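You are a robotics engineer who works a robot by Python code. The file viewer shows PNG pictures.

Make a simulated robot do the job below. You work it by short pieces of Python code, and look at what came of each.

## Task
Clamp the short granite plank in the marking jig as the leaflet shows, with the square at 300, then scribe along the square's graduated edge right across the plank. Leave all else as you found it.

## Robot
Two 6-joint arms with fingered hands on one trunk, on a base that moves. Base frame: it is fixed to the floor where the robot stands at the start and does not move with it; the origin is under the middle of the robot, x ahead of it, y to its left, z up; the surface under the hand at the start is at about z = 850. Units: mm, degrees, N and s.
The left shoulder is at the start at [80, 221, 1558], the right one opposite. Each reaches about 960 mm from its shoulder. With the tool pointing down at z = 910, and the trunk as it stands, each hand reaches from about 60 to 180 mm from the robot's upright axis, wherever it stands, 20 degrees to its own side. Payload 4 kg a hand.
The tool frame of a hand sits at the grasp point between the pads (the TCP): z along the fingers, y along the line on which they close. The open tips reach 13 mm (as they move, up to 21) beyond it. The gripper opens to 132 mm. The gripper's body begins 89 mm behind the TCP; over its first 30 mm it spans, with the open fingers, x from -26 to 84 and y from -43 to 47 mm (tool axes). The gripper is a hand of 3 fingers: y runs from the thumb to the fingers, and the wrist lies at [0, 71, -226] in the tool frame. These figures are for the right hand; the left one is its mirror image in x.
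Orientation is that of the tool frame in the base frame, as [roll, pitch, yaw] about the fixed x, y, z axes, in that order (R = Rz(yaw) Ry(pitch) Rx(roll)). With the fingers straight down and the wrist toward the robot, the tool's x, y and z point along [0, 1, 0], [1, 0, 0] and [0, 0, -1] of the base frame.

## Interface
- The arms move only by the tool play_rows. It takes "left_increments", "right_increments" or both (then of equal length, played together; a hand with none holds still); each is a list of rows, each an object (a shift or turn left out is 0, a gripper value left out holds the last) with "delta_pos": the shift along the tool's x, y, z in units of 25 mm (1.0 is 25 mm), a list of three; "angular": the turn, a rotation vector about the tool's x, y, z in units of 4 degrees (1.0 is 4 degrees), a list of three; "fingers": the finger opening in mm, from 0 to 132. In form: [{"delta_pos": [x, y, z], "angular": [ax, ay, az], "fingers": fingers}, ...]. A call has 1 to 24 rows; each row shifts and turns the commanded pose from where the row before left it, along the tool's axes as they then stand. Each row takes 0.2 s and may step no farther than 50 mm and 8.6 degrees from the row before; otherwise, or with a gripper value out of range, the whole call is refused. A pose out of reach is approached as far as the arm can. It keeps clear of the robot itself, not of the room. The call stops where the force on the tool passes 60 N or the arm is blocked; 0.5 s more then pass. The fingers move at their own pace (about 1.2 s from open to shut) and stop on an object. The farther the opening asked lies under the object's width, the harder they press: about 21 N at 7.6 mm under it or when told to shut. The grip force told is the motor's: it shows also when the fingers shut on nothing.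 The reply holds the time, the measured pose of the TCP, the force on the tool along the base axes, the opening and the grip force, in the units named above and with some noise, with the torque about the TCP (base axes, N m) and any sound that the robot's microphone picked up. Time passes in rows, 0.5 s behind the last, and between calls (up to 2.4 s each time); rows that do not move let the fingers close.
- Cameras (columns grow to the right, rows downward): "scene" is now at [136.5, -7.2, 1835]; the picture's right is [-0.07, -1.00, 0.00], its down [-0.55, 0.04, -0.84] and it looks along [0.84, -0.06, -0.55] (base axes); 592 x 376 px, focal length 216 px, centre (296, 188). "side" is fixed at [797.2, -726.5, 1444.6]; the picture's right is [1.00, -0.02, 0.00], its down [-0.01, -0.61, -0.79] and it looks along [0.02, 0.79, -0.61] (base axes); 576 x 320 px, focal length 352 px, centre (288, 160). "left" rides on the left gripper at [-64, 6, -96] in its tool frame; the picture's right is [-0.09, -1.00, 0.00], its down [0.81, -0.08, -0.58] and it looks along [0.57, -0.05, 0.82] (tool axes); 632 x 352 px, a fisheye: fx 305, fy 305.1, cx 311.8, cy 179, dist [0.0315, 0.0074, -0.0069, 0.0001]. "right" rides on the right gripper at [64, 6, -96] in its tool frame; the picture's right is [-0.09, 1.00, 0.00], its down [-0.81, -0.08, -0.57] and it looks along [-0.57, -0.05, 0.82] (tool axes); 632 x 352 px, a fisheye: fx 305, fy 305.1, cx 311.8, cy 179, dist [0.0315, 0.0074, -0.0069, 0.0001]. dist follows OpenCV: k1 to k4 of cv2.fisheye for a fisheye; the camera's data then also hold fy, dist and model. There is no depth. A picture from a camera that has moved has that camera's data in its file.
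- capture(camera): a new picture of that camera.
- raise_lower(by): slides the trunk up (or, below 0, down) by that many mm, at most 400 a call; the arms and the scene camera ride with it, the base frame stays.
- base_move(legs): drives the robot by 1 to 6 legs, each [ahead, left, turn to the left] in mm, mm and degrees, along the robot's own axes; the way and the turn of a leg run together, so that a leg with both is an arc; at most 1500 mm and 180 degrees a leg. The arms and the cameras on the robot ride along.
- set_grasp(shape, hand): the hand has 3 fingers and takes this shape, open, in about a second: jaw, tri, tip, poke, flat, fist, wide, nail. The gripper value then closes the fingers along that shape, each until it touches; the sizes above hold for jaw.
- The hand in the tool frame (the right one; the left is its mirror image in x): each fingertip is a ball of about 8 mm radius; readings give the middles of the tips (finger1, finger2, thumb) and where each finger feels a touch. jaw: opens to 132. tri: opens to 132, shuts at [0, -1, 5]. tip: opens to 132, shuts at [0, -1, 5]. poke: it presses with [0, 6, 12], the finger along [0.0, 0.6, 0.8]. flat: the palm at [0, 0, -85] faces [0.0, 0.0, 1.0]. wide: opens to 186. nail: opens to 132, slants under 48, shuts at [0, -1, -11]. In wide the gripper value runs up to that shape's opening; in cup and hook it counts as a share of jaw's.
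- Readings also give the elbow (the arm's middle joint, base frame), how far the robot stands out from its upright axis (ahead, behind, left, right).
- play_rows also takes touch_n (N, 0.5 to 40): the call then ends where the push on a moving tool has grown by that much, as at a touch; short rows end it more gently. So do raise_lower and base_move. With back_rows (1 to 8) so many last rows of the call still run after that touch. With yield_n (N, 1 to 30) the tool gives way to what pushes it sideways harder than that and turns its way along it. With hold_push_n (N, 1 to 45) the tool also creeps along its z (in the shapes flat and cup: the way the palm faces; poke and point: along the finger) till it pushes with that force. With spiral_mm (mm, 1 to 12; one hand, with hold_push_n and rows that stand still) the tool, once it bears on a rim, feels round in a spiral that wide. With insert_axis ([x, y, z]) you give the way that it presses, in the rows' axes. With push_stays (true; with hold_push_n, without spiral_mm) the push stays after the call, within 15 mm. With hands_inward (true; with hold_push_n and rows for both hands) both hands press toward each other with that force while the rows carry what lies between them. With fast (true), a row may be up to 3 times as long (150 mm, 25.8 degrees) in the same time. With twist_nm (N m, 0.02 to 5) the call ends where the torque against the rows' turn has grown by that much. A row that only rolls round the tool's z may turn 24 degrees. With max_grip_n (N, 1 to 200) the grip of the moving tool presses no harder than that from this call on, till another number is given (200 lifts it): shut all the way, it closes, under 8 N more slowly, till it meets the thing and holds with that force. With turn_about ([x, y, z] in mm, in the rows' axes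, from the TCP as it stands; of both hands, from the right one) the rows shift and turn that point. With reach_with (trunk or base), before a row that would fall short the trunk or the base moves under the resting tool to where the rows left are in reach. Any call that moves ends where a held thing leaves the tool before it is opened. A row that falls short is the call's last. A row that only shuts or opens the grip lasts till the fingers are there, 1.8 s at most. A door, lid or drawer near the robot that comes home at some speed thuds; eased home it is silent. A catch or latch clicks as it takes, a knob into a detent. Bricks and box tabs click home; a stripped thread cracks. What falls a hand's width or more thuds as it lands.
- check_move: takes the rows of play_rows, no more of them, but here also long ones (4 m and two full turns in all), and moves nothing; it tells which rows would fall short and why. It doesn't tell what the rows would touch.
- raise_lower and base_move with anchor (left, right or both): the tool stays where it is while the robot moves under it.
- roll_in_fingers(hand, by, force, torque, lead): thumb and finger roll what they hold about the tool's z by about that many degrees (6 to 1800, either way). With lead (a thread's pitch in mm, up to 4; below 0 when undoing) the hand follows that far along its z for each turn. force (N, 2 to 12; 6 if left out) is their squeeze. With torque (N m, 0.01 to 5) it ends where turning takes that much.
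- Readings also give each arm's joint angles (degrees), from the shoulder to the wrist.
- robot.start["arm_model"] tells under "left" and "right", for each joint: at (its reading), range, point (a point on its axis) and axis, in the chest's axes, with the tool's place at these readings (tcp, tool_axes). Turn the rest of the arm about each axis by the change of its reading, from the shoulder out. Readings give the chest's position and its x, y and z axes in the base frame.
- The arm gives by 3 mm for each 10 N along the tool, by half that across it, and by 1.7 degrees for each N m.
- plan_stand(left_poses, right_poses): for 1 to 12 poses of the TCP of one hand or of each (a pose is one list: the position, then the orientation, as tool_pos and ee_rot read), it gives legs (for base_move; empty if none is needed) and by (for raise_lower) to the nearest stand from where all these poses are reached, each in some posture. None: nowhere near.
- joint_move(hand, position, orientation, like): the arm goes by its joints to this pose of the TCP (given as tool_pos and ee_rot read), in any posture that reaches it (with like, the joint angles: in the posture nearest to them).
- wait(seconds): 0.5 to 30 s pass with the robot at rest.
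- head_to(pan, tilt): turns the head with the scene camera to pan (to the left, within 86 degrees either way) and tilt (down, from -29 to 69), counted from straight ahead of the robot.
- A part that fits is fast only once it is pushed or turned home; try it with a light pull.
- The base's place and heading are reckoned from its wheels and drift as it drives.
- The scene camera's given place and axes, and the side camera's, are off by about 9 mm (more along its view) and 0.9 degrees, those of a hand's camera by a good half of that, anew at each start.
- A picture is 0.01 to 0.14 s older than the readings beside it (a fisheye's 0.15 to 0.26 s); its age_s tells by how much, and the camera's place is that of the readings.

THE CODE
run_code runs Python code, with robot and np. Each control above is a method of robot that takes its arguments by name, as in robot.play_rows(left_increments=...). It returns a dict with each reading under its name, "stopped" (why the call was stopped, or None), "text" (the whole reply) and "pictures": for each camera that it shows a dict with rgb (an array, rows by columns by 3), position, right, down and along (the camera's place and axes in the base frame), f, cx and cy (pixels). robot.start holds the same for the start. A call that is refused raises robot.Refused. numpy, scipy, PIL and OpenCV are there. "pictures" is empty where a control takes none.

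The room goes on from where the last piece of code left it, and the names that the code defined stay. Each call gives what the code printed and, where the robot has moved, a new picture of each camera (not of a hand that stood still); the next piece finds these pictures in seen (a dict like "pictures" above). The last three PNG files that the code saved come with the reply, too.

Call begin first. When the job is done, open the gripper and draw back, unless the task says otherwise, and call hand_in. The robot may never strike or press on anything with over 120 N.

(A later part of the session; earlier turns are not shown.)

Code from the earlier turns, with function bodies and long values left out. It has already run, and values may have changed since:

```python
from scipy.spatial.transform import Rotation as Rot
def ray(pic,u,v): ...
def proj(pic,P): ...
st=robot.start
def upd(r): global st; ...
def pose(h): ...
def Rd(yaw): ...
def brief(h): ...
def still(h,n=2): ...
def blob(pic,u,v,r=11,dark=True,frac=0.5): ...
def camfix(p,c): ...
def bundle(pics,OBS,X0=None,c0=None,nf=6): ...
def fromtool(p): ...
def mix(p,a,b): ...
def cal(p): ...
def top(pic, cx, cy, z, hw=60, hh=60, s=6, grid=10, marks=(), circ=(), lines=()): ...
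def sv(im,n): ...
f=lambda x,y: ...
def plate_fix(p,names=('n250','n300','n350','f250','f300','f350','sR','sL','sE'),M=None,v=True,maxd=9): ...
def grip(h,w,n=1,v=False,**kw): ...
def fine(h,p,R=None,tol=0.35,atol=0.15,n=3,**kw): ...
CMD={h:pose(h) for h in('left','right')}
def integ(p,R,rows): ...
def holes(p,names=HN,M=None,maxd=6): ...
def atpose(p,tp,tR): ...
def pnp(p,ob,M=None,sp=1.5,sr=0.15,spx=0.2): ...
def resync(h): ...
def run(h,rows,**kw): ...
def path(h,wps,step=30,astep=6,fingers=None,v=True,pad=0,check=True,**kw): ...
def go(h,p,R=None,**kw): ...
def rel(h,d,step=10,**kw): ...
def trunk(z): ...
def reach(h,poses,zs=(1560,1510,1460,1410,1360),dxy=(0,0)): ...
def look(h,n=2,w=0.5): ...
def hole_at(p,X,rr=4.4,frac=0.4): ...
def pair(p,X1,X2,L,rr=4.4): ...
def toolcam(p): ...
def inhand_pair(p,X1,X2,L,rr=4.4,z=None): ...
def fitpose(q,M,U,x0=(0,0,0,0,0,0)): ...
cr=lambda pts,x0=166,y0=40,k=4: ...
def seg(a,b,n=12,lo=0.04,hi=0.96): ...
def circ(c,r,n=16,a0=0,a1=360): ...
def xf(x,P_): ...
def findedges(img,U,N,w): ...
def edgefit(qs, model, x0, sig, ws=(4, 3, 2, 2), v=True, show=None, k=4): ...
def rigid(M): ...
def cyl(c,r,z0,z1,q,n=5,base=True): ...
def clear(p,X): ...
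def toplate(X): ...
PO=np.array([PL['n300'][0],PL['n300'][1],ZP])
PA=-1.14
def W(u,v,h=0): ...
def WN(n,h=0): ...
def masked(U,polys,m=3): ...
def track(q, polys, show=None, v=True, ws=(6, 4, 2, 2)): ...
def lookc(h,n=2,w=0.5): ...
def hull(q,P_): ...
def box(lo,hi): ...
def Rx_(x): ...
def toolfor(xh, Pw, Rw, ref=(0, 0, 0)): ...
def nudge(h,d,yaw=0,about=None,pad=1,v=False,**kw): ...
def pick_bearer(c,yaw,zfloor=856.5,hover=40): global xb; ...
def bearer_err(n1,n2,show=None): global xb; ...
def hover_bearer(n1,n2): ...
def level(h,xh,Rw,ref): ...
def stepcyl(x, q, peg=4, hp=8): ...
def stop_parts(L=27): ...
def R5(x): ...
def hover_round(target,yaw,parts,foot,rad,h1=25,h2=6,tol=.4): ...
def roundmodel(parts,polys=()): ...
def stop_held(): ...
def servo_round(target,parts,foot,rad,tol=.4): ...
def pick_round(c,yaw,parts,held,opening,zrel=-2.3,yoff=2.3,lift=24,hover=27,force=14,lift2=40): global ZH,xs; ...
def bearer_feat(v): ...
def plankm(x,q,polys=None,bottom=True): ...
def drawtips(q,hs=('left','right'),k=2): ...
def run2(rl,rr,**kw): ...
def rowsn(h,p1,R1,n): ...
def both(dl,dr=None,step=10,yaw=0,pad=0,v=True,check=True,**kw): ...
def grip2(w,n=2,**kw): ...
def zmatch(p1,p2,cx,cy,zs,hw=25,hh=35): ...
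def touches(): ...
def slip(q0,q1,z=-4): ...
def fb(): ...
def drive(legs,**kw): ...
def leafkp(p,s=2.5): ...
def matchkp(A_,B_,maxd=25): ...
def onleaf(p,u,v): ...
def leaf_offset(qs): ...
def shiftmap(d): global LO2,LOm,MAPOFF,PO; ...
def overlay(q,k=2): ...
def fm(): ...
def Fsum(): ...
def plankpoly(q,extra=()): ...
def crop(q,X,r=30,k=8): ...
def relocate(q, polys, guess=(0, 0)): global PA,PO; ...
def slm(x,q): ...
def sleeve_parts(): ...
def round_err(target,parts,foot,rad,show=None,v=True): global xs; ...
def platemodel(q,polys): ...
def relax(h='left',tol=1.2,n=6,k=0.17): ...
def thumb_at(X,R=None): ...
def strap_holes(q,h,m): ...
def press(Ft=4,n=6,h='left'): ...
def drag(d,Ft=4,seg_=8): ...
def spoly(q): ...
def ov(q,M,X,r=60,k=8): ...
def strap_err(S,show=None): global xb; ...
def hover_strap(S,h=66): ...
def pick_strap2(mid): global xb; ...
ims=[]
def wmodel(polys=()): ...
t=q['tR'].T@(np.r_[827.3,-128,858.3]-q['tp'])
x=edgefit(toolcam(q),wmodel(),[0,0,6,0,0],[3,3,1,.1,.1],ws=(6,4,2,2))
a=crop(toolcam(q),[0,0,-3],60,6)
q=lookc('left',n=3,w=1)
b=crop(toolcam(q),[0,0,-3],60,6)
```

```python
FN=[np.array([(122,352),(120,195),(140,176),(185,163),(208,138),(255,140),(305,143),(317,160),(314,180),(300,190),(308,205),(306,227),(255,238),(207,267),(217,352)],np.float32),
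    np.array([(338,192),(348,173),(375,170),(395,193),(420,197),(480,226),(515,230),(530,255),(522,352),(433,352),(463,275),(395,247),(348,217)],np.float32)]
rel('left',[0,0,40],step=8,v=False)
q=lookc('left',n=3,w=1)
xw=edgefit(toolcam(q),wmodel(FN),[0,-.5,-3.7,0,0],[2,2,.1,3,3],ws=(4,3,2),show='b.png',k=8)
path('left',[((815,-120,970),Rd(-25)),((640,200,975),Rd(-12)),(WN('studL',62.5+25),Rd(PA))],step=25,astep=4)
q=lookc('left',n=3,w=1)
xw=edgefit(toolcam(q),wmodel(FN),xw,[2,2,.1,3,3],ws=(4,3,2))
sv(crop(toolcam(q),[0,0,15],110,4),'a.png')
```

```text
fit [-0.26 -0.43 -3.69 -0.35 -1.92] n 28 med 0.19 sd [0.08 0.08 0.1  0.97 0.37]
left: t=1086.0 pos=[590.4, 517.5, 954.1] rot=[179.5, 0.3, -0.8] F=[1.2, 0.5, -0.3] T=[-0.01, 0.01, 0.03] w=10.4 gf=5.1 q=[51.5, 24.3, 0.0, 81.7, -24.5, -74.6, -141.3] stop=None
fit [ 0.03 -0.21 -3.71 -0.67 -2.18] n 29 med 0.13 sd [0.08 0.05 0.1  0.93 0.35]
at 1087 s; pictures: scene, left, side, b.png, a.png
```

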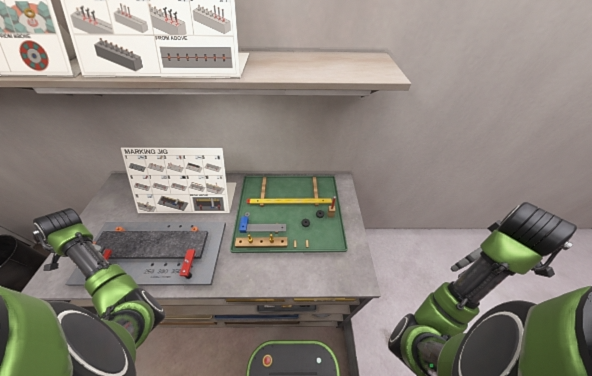

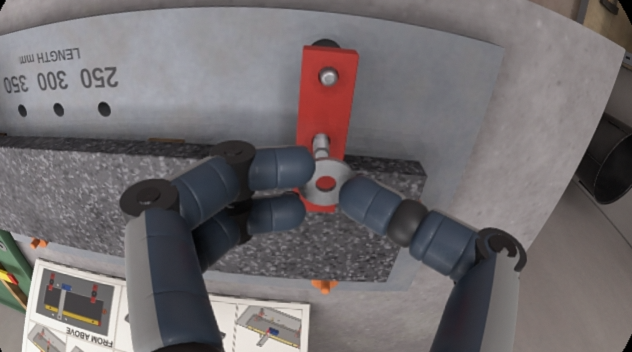

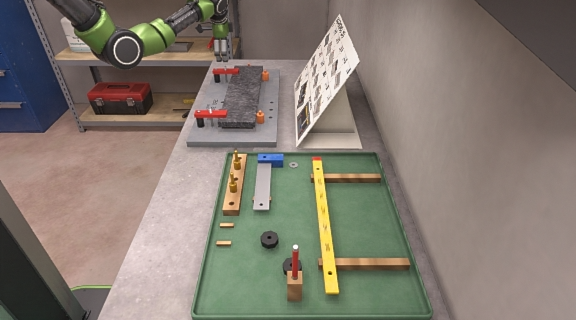

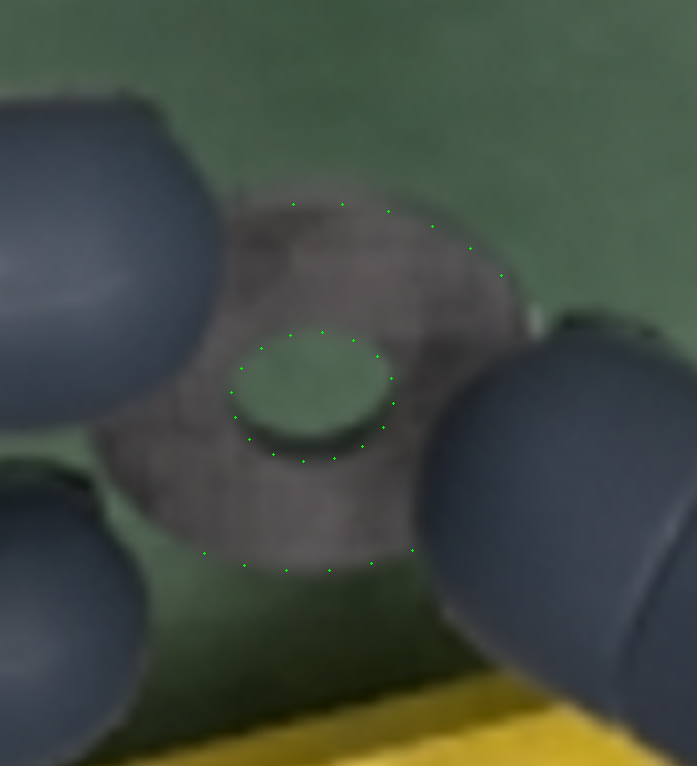

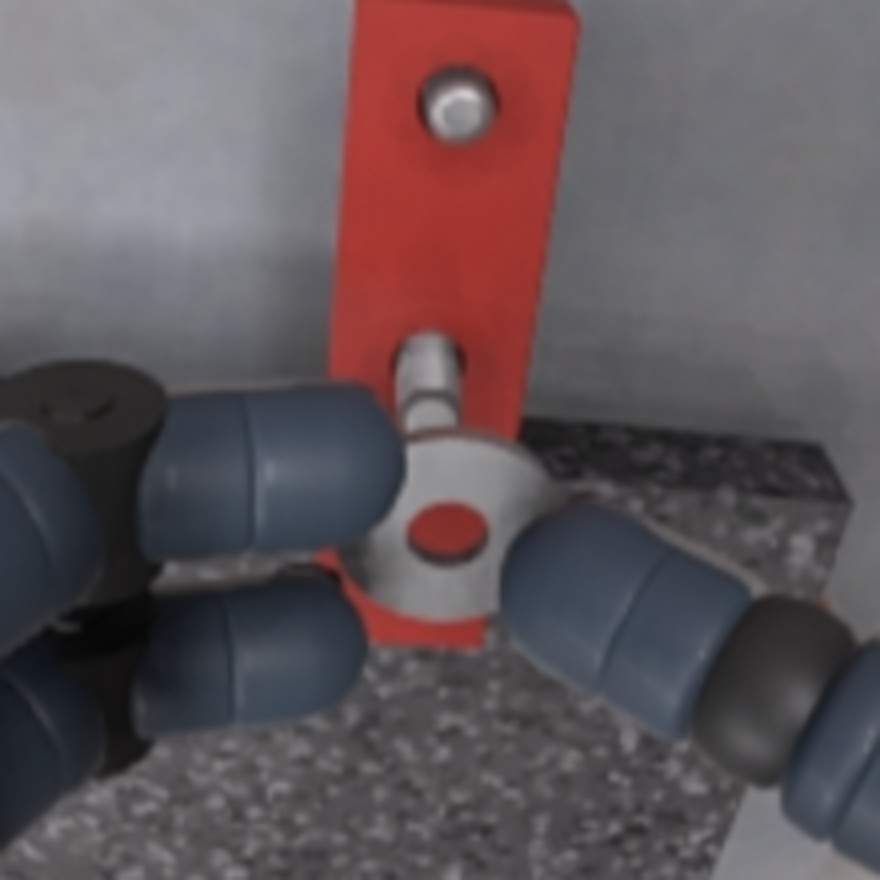

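```python
ES2=np.vstack([seg([-47,-13,0],[48,-13,0],24),seg([-47,13,0],[48,13,0],24),seg([-47,-13,0],[-47,13,0],10),seg([48,-13,0],[48,13,0],10)])
def masked_rigid(M0,polys):
    memo={}
    def m(x,q):
        M=rigid(M0)(x,q)
        if 'ok' not in memo:memo['ok']=~masked(proj(q,M[:,:3]),polys,2)
        return M[memo['ok']]
    return m
def strap_in_tool(q,S,polys,show=None,v=False):
    t=q['tR'].T@(WN('stud'+S,47.5)-q['tp']);rv=np.degrees(Rot.from_matrix(q['tR'].T@Rd(PA)).as_rotvec())
    return edgefit(toolcam(q),masked_rigid(ES2,polys),[*t,*rv],[2,2,1,.2,.2,1],ws=(6,4,2,2),show=show,v=v)
def washer_err(S,show=None):
    global xw
    q=lookc('left',n=3);tc=toolcam(q)
    xw=edgefit(tc,wmodel(FN),[xw[0],xw[1],-3.7,xw[3],xw[4]],[2,2,.1,1,1],ws=(4,3,2),v=False)
    wp=hull(tc,np.vstack([circ(xw[:3],12.5)[:,:3],circ(xw[:3]+[0,0,2],12.5)[:,:3]]))
    xs_=strap_in_tool(q,S,FN+[wp],show)
    top_=xf(xs_,np.array([0,0,-15.]));e=q['tR']@(xw[:3]+[0,0,1.6]-top_)
    print('xw',xw,'strap',xs_,'err',e);return e,q
e,q=washer_err('L')
nudge('left',[-e[0],-e[1],4-e[2]])
for i in range(4):
    e,q=washer_err('L','b.png')
    if np.abs(e[:2]).max()<.35:break
    nudge('left',[-e[0]*.7,-e[1]*.7,0])
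sv(crop(toolcam(q),[0,0,0],60,7),'a.png')
```

```text
xw [ 0.02 -0.26 -3.72 -1.02 -1.89] strap [-1.36  0.41 36.71  0.34 -2.48 -0.56] err [ 0.8   0.87 23.84]
xw [ 0.04 -0.26 -3.71 -1.1  -1.78] strap [-1.45 -0.12 15.21  0.29  1.91  0.02] err [1.99 0.19 2.32]
xw [ 0.05 -0.25 -3.71 -1.1  -1.77] strap [-0.56  0.43 14.08  0.18  1.92  0.03] err [1.13 0.71 1.2 ]
xw [ 0.01 -0.23 -3.71 -0.81 -1.69] strap [ 0.49 -0.11 15.04  0.19  1.97  0.01] err [0.05 0.17 2.16]
at 1091 s; pictures: scene, left, side, b.png, a.png
```

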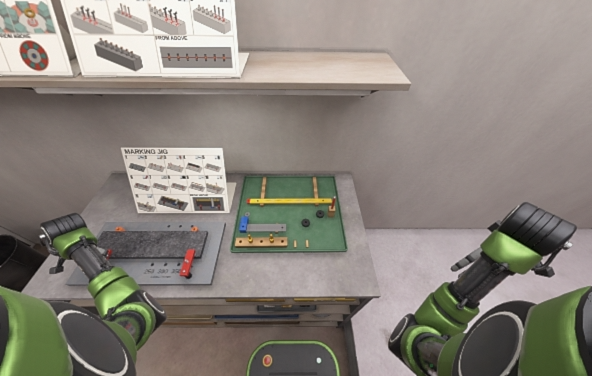

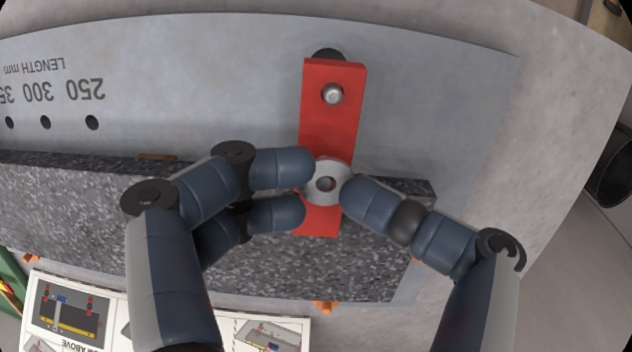

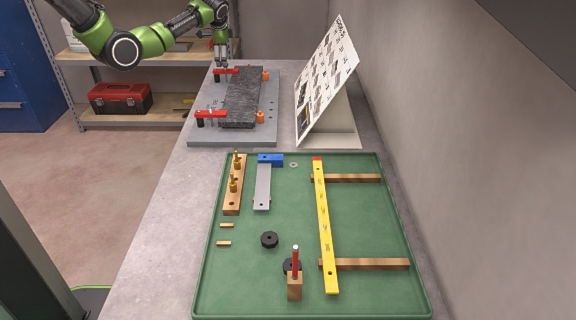

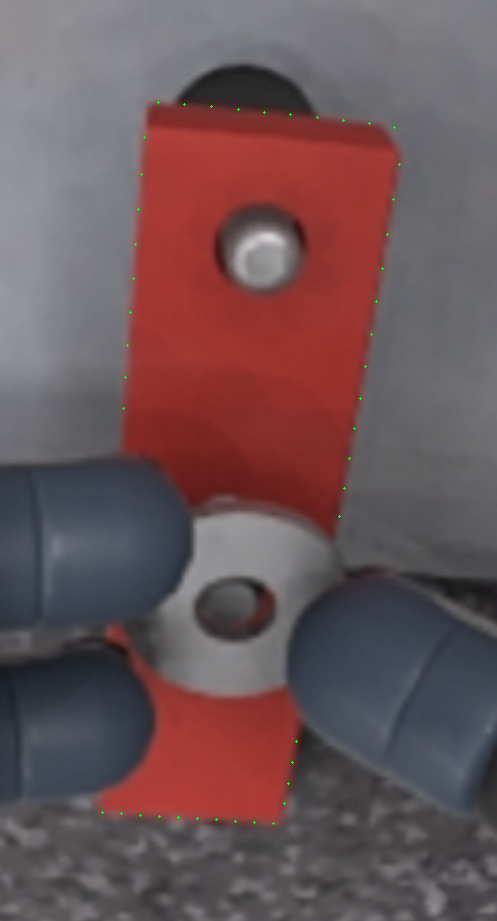

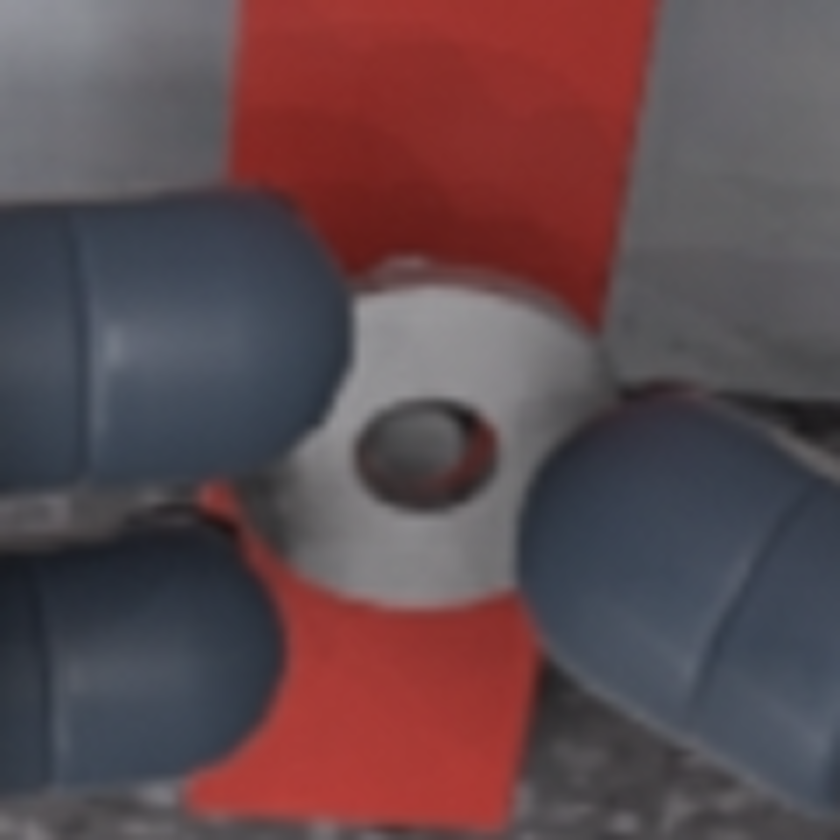

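```python
ES2=np.vstack([seg([-47,-13,0],[48,-13,0],24),seg([-47,13,0],[48,13,0],24),seg([-47,-13,12],[-47,13,12],10),seg([48,-13,0],[48,13,0],10)])
for i in range(4):
    e,q=washer_err('L','b.png')
    if np.abs(e[:2]).max()<.35:break
    nudge('left',[-e[0]*.7,-e[1]*.7,0])
sv(crop(toolcam(q),[0,0,0],60,7),'a.png')
```

```text
xw [ 0.02 -0.23 -3.71 -0.65 -1.68] strap [ 2.91 -0.26 16.12  0.21  0.28 -0.32] err [-2.81  0.08  3.23]
xw [ 0.02 -0.26 -3.71 -0.98 -1.73] strap [ 1.16 -0.26 16.22  0.28  0.26 -0.31] err [-1.06  0.11  3.34]
xw [ 0.03 -0.25 -3.71 -1.03 -1.71] strap [ 0.14  0.26 16.28  0.28  0.29 -0.31] err [-0.02  0.59  3.39]
xw [ 0.04 -0.26 -3.71 -1.08 -1.77] strap [ 0.18 -0.23 16.29  0.28  0.25 -0.32] err [-0.06  0.11  3.4 ]
at 1095 s; pictures: scene, side, b.png, a.png
```

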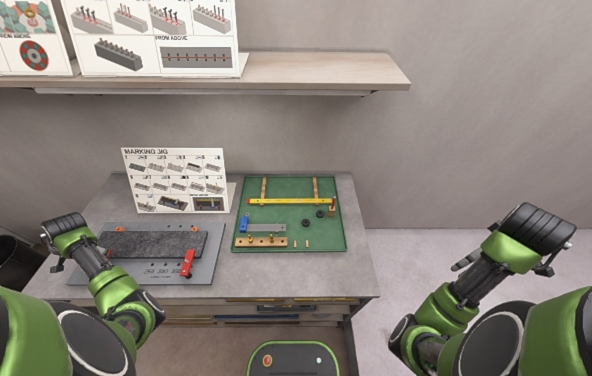

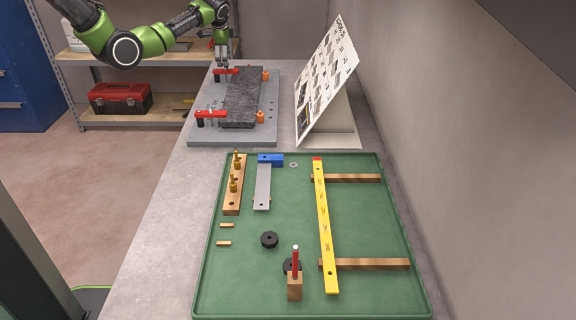

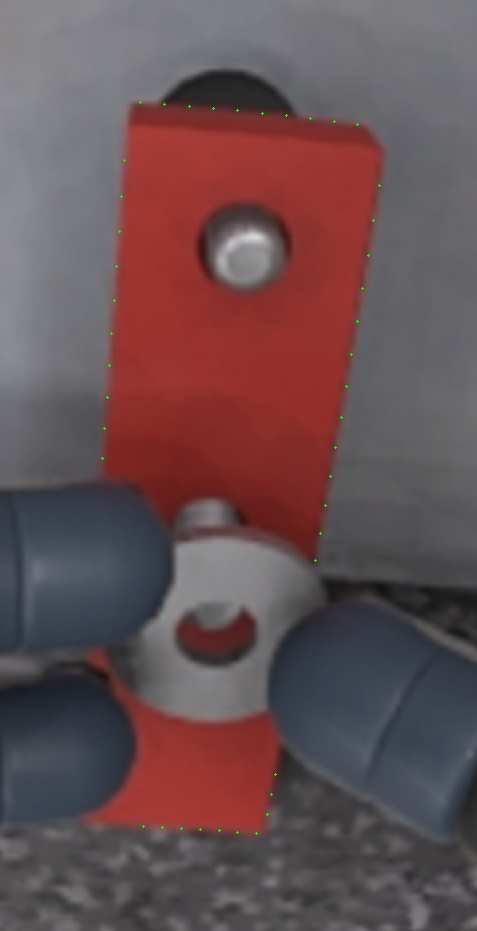

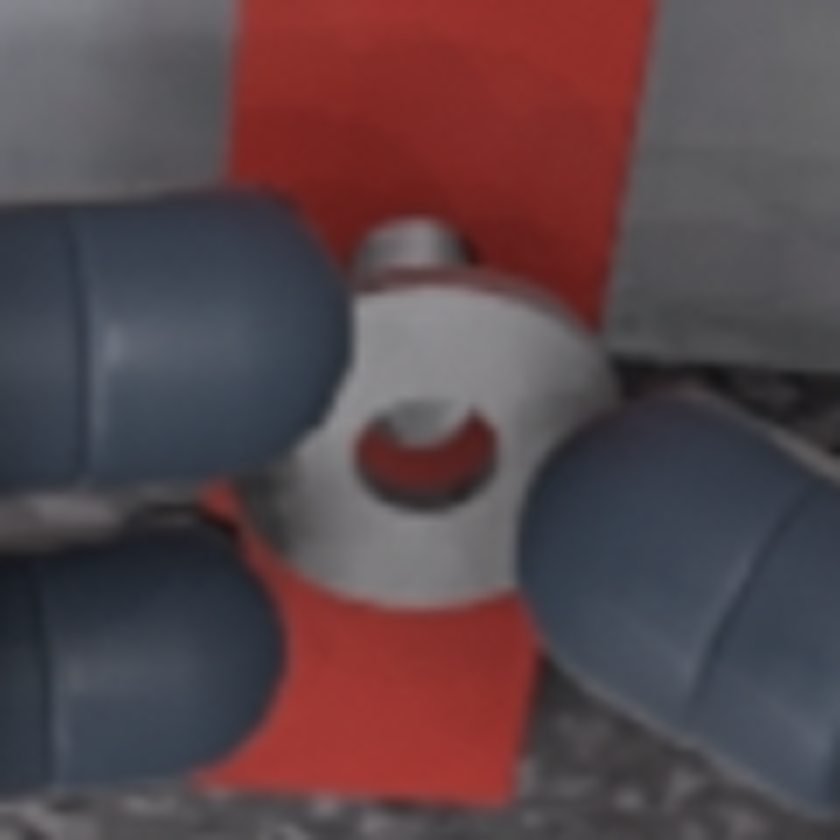

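```python
r=rel('left',[0,0,-7],step=.7,touch_n=2)
e,q=washer_err('L');print(st['left_mean force'])
sv(crop(toolcam(q),[0,0,0],60,7),'a.png')
```

```text
left: t=1096.7 pos=[589.9, 515.1, 932.2] rot=[179.6, 0.2, -0.9] F=[0.5, 1.1, -0.7] T=[0.01, 0.0, 0.04] w=10.0 gf=5.4 q=[51.3, 23.4, 0.0, 79.2, -25.1, -71.7, -139.6] stop=stopped in row 7 (left hand): the force on the tool changed by as much as was asked; the commanded pose now lies on the row's line, as far along as the tool got
xw [-0.22 -0.5  -3.71 -1.15  2.11] strap [ 0.46 -1.32 12.72  0.25  0.23 -0.3 ] err [-0.64 -0.75 -0.16]
[0.86, 0.7, -0.67]
at 1097 s; pictures: scene, left, side, a.png
```

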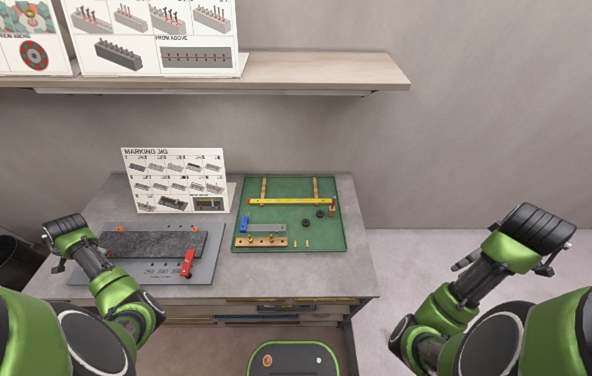

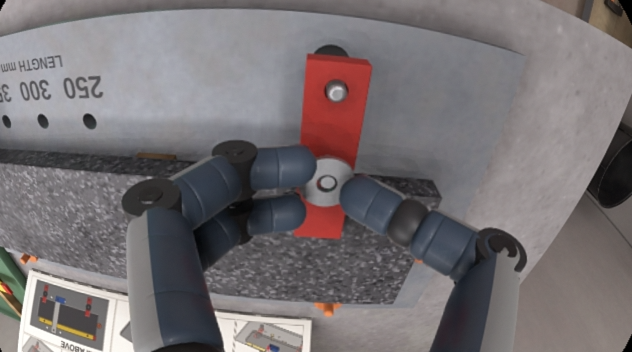

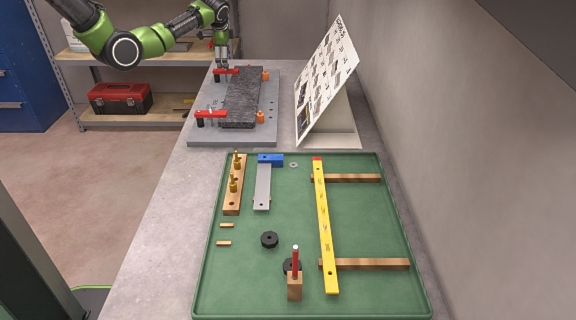

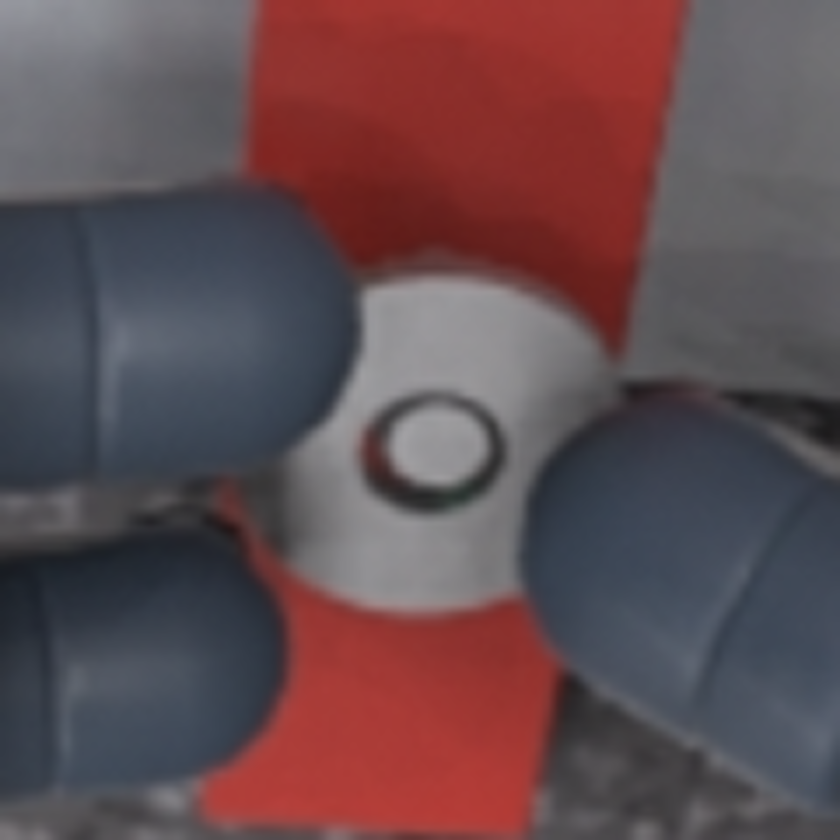

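```python
nudge('left',[.6,.8,0])
r=rel('left',[0,0,-4],step=.6,touch_n=2.5)
e,q=washer_err('L');print(st['left_mean force'])
sv(crop(toolcam(q),[0,0,0],60,7),'a.png')
```

```text
left: t=1099.5 pos=[590.1, 516.1, 929.4] rot=[179.7, 0.3, -0.9] F=[0.4, 0.5, 0.2] T=[0.01, -0.01, -0.02] w=10.5 gf=5.1 q=[51.4, 23.5, 0.0, 78.6, -25.2, -71.1, -139.4] stop=None
xw [ 0.15 -0.82 -3.7  -2.71 -1.28] strap [ 0.76 -0.6   9.4   0.2   0.26 -0.32] err [-0.54  0.27 -3.5 ]
[-0.02, 0.2, -0.24]
at 1100 s; pictures: scene, left, side, a.png
```

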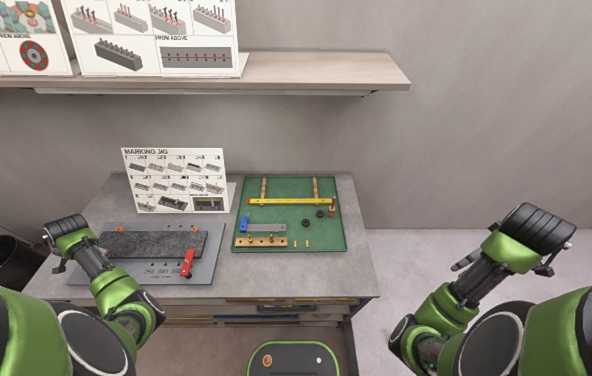

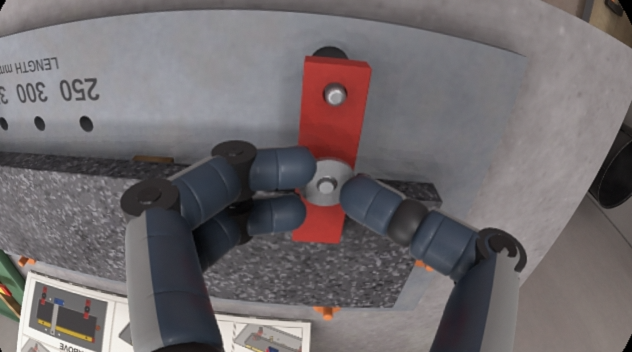

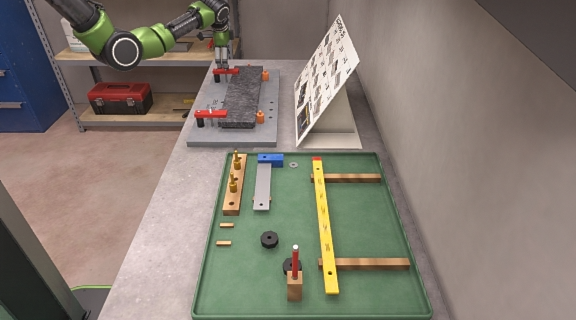

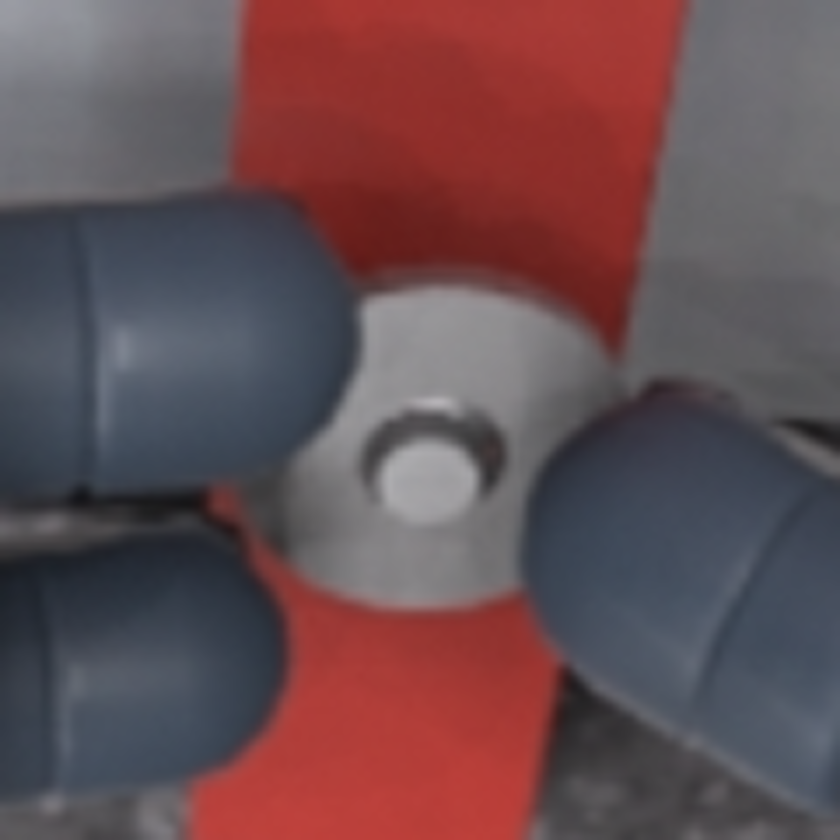

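```python
nudge('left',[.3,0,0])
r=rel('left',[0,0,-13],step=.8,touch_n=2.5)
q=lookc('left');a=crop(toolcam(q),[0,0,0],60,6);print(strap_in_tool(q,'L',FN))
if st['left_tool_pos'][2]<PO[2]+50:
    grip('left',30,4)
    rel('left',[0,0,25],step=4,v=False)
q=lookc('left',n=3);b=crop(q,WN('studL',50),40,9);sv(np.hstack([a,b]),'a.png')
```

```text
left: t=1104.1 pos=[591.5, 516.5, 918.7] rot=[179.7, 0.2, -0.9] F=[0.1, -0.6, -0.2] T=[-0.01, -0.01, -0.01] w=9.5 gf=5.6 q=[51.3, 23.5, 0.0, 77.0, -25.5, -69.7, -138.7] stop=stopped in row 16 (left hand): the force on the tool changed by as much as was asked; the commanded pose now lies on the row's line, as far along as the tool got
[-0.17 -0.42 -0.34  0.23  0.24 -0.34]
at 1109 s; pictures: scene, left, side, a.png
```

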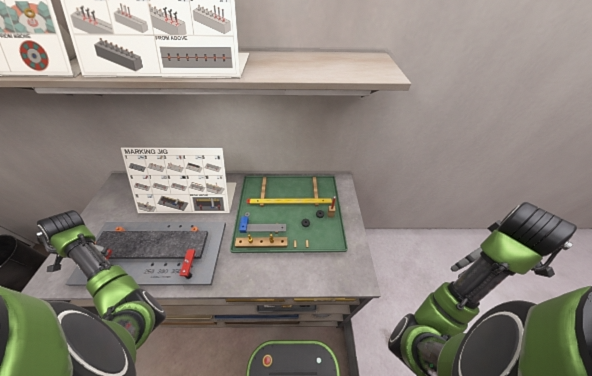

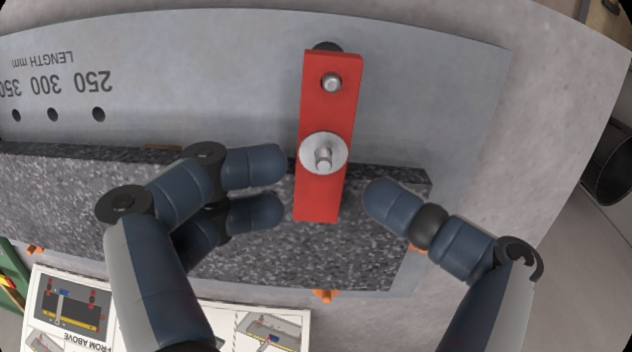

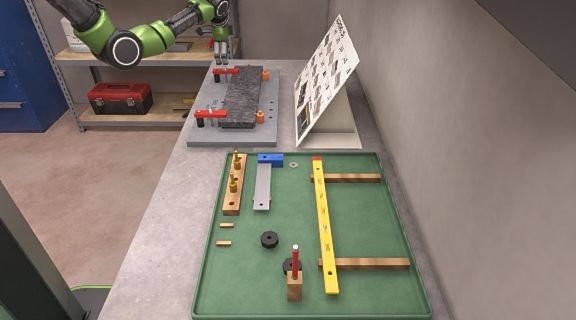

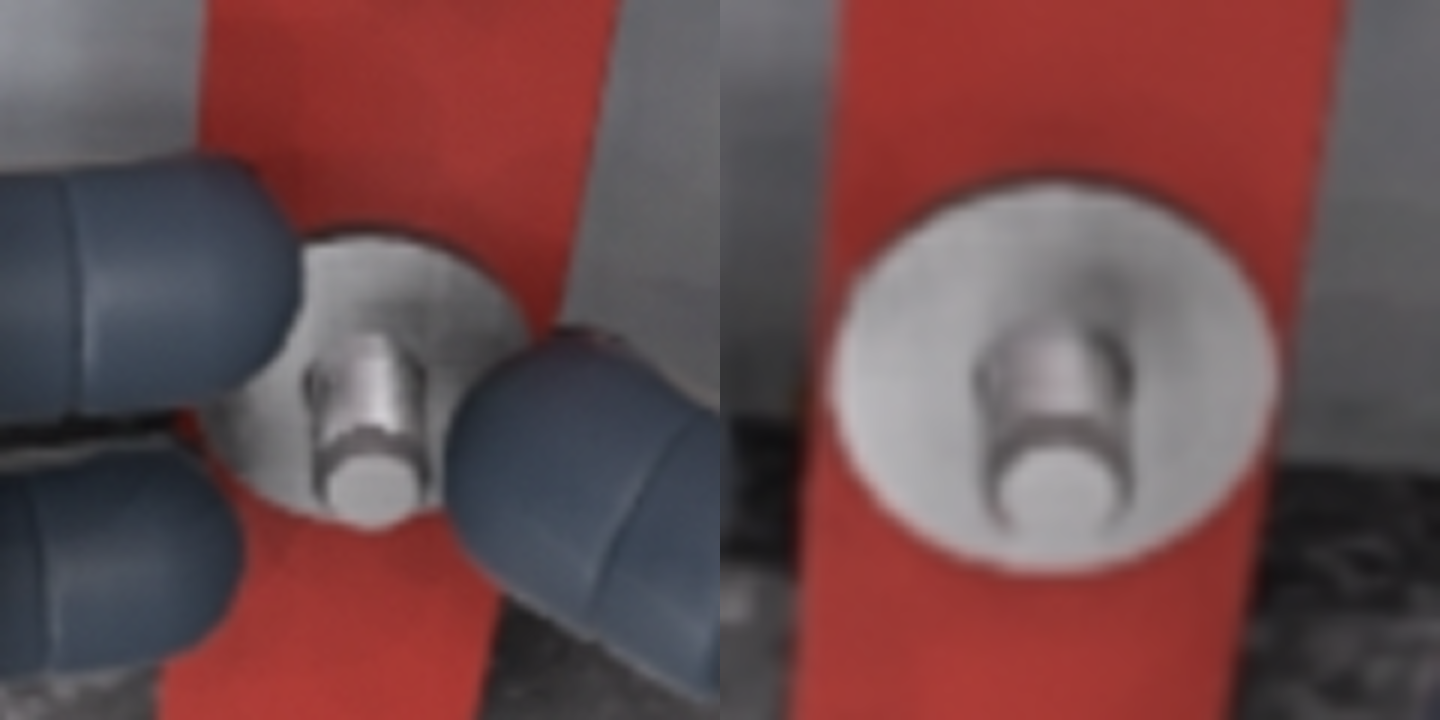

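```python
tc=toolcam(q)
def onx(p,u,v,x0=0):
    o,d=ray(p,u,v);return o+d*(x0-o[0])/d[0]
print([onx(tc,*u) for u in[(386,198),(430,219),(470,240),(505,262)]])
rel('left',[0,0,25],v=False)
path('left',[((640,250,975),Rd(-8)),((760,20,960),Rd(-8)),((829,15,915),Rd(-8))],step=30,astep=4)
q=lookc('left',n=3);qa=q
sv(np.hstack([top(q,830,23,858.3,hw=60,hh=60,s=6),top(q,830,23,884.5,hw=60,hh=60,s=6)]),'a.png')
```

```text
[array([  0.  , -24.77, -10.69]), array([  0.  , -40.74, -22.36]), array([  0.  , -54.49, -33.59]), array([  0.  , -65.63, -45.06])]
!! off [1.  3.1 4.1]
left: t=1115.5 pos=[830.0, 18.1, 919.1] rot=[179.9, -0.2, -8.1] F=[0.0, -0.7, -0.3] T=[0.02, 0.01, -0.01] w=30.0 gf=0.0 q=[-8.1, 31.8, 0.0, 63.6, -40.1, -94.5, -92.3] stop=None
at 1116 s; pictures: scene, left, side, a.png
```

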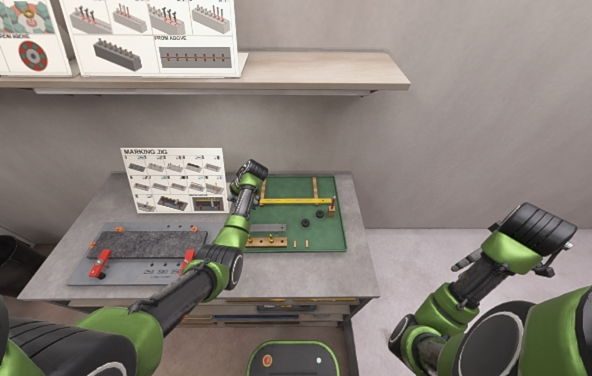

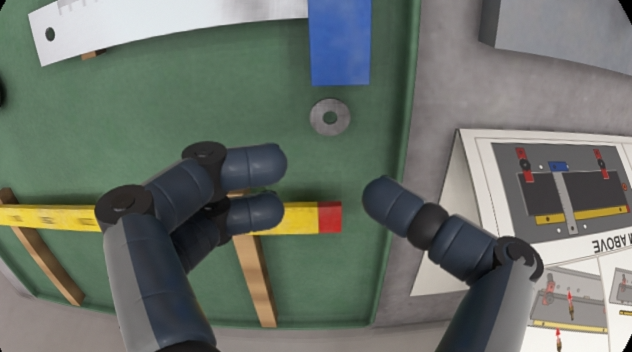

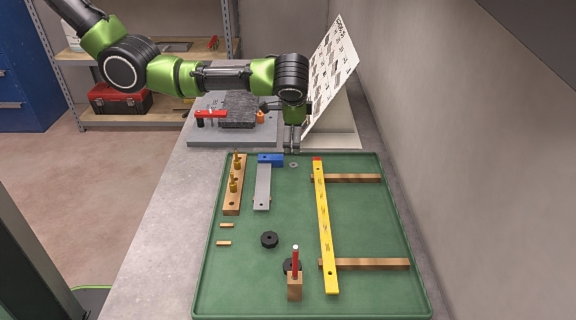

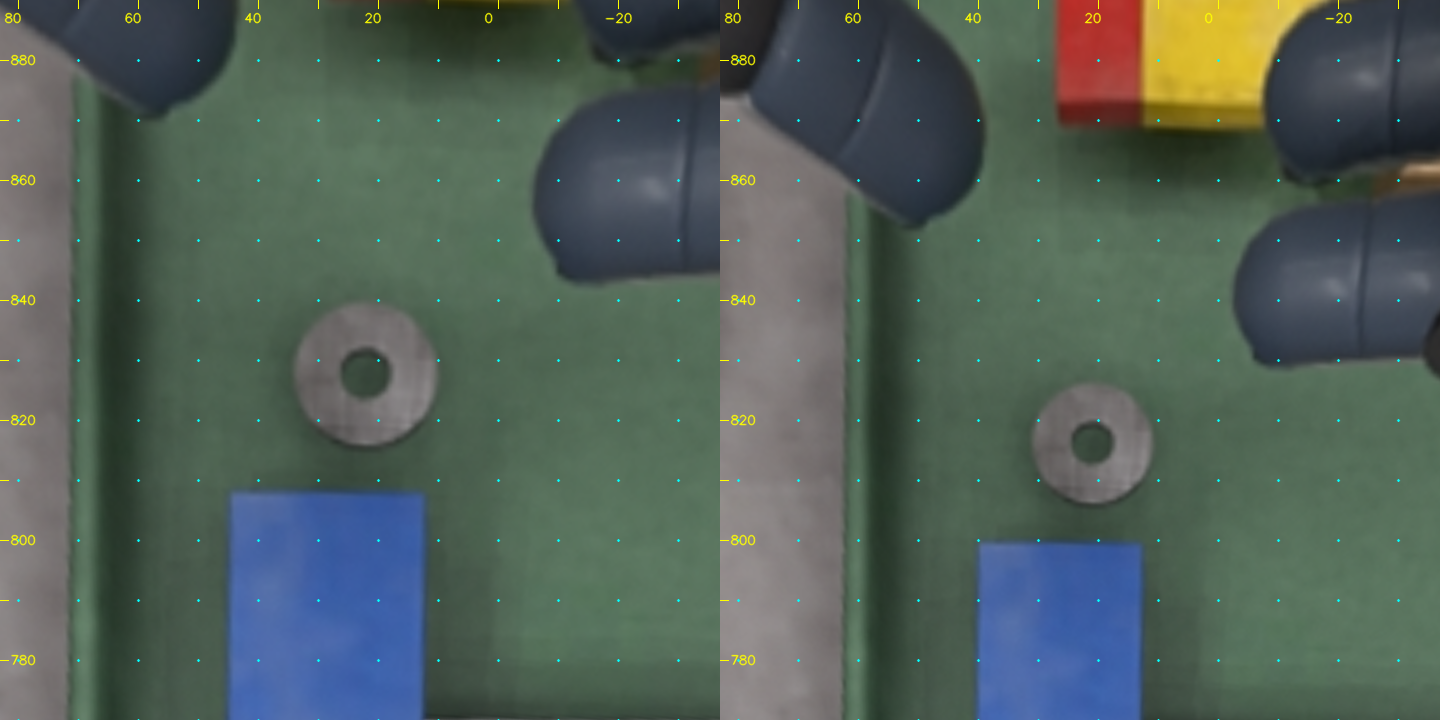

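```python
grip('left',21,3)
go('left',(828,21,885),Rd(-18),step=8,v=False)
q=lookc('left');t=q['tR'].T@(np.r_[828,22,858.3]-q['tp'])
x=edgefit(toolcam(q),wmodel(),[*t,0,0],[3,3,.5,.1,.1],ws=(8,5,2,2))
nudge('left',CMD['left'][1]@np.array([x[0],x[1]+1,0]))
r=rel('left',[0,0,-(x[2]-5)],step=2.5,v=False,pad=1,touch_n=2.5);assert not r['stopped']
q=lookc('left');x=edgefit(toolcam(q),wmodel(FN[:0]),[0,-1,5,0,0],[3,3,1,.1,.1],ws=(6,4,2,2))
nudge('left',CMD['left'][1]@np.array([x[0],x[1]+1,0])*.8)
r=rel('left',[0,0,-12],step=1,touch_n=2.5)
q=lookc('left',n=3);x=edgefit(toolcam(q),wmodel(),[0,-1,-3,0,0],[3,3,2,.1,.1],ws=(6,4,2,2));print(st.get('left_touch'),st['left_mean force'],st['left_fingertips'])
sv(crop(toolcam(q),[0,-10,-3],110,5),'a.png')
```

```text
fit [ 0.39 -0.93 27.56 -0.01 -0.  ] n 48 med 0.12 sd [0.17 0.05 0.3  0.1  0.1 ]
fit [-0.78 -3.42  4.25 -0.    0.  ] n 48 med 0.09 sd [0.17 0.05 0.26 0.1  0.1 ]
left: t=1126.3 pos=[829.3, 21.9, 854.7] rot=[-179.9, 0.1, -17.7] F=[0.8, -0.6, 0.7] T=[0.0, -0.03, -0.01] w=20.9 gf=0.0 q=[-7.6, 30.5, 0.0, 54.9, -40.1, -80.7, -93.7] stop=stopped in row 12 (left hand): the force on the tool changed by as much as was asked; the commanded pose now lies on the row's line, as far along as the tool got
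fit [ 0.06 -1.33 -3.95  0.    0.03] n 48 med 0.15 sd [0.19 0.05 0.27 0.1  0.1 ]
[None, None, [1.3, -18.6, -1.1]] [0.29, 0.0, 0.45] [[-12.0, 18.0, -11.1], [12.3, 19.0, -10.6], [0.1, -19.7, -12.5]]
at 1127 s; pictures: scene, left, side, a.png
```

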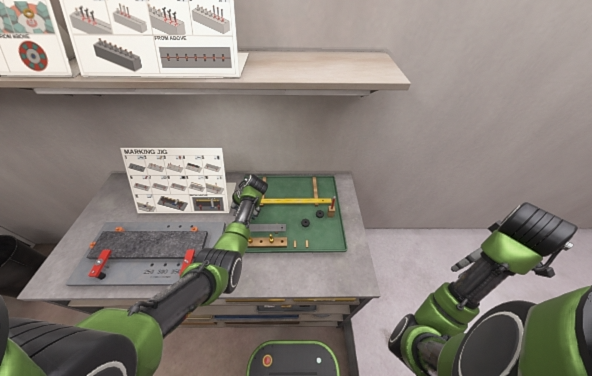

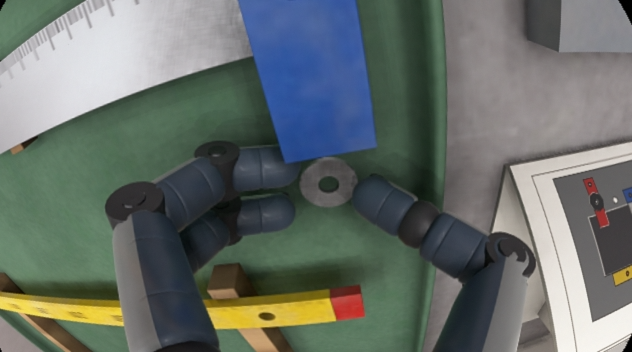

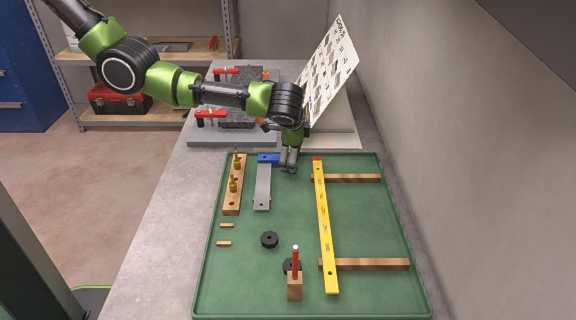

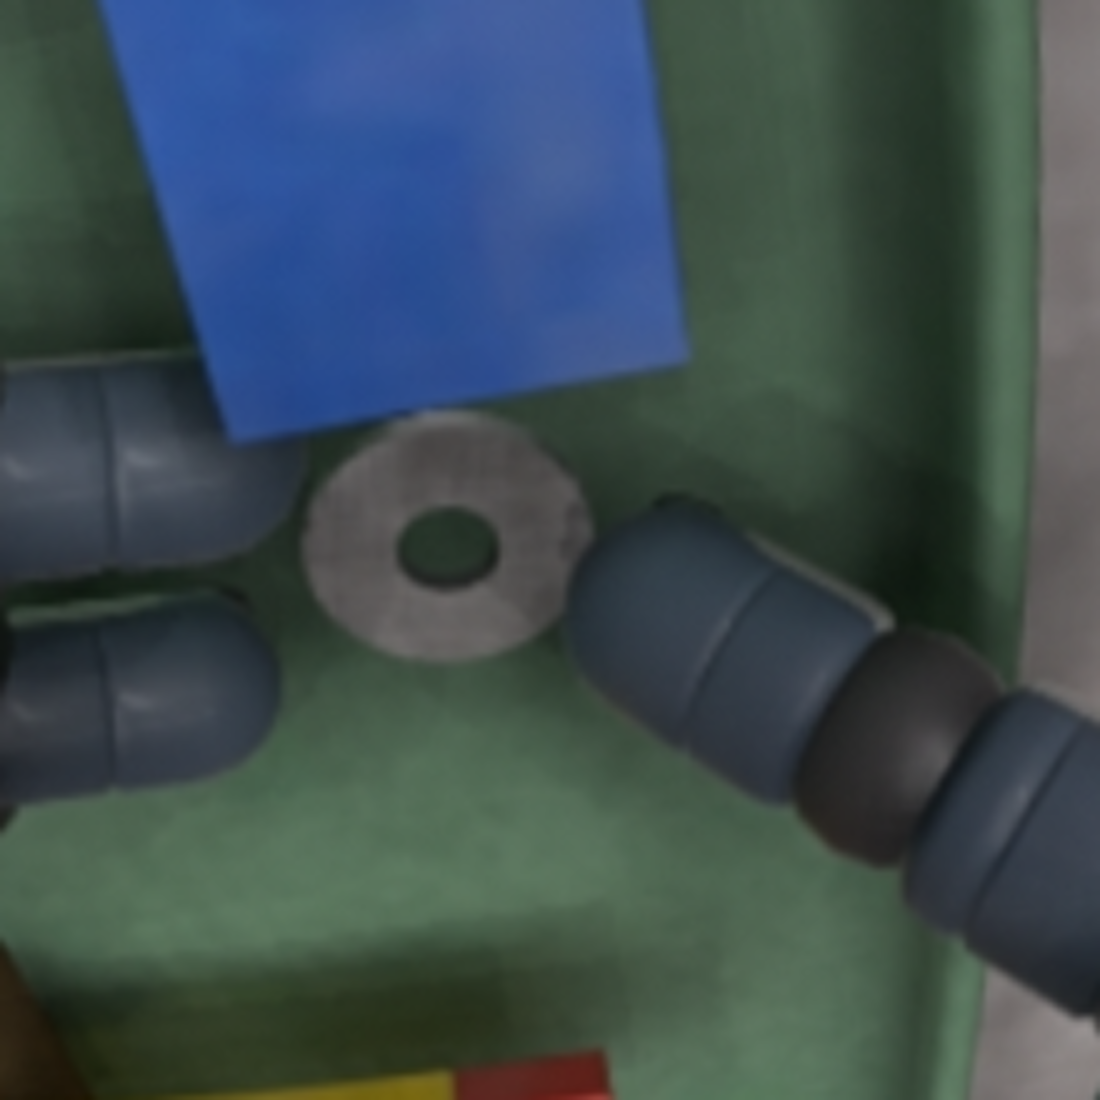

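```python
r=upd(robot.play_rows(left_increments=[{}]*4,hold_push_n=3));print(brief('left'))
r=upd(robot.play_rows(left_increments=[dict(fingers=0.)]+[{}]*4,hold_push_n=3,max_grip_n=5));print(brief('left'),st['left_fingertips'],st.get('left_touch'))
CMD['left']=(pose('left')[0],CMD['left'][1])
rel('left',[2,0,12],step=4,v=False);rel('left',[2,0,35],step=7)
q=lookc('left',n=3,w=1);print(brief('left'),st['left_fingertips'],st.get('left_touch'))
xw=edgefit(toolcam(q),wmodel(FN),[0,-.5,-3.7,0,0],[2,2,.1,3,3],ws=(4,3,2),show='a.png',k=8)
```

```text
left: t=1127.8 pos=[827.6, 22.3, 853.9] rot=[-179.9, 0.0, -17.7] F=[-0.5, 0.0, 3.0] T=[0.05, -0.01, 0.02] w=22.4 gf=0.1 q=[-7.7, 30.6, 0.0, 54.5, -40.2, -80.6, -93.5] stop=None
left: t=1129.5 pos=[827.7, 20.7, 853.7] rot=[-179.9, 0.0, -17.7] F=[-0.3, -0.7, 3.6] T=[0.07, 0.01, -0.04] w=10.5 gf=5.2 q=[-7.7, 30.6, 0.0, 54.6, -40.1, -80.6, -93.6] stop=None [[-11.8, 12.6, -10.1], [12.1, 14.2, -9.6], [0.0, -13.9, -12.0]] [[-6.2, 8.1, -2.1], [7.4, 8.6, -2.7], [1.9, -11.5, -3.3]]
left: t=1132.4 pos=[833.2, 22.6, 901.4] rot=[-180.0, 0.1, -17.7] F=[0.0, 0.4, -0.3] T=[-0.02, 0.01, 0.0] w=10.4 gf=4.7 q=[-7.5, 30.2, 0.0, 63.1, -39.5, -86.8, -98.9] stop=None
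left: t=1133.4 pos=[833.2, 22.6, 901.5] rot=[-180.0, 0.1, -17.7] F=[-0.3, -0.1, 0.0] T=[-0.02, 0.02, -0.02] w=10.4 gf=5.0 q=[-7.5, 30.2, 0.0, 63.1, -39.5, -86.8, -98.9] stop=None [[-11.9, 12.7, -10.8], [11.8, 12.8, -9.7], [0.0, -13.9, -12.0]] [[-6.7, 8.5, -3.4], [7.2, 8.0, -2.8], [4.3, -12.3, -1.9]]
fit [-0.4  -0.16 -3.69 -5.91  0.08] n 28 med 0.30 sd [0.09 0.08 0.1  1.38 0.53]
at 1133 s; pictures: scene, left, side, a.png
```

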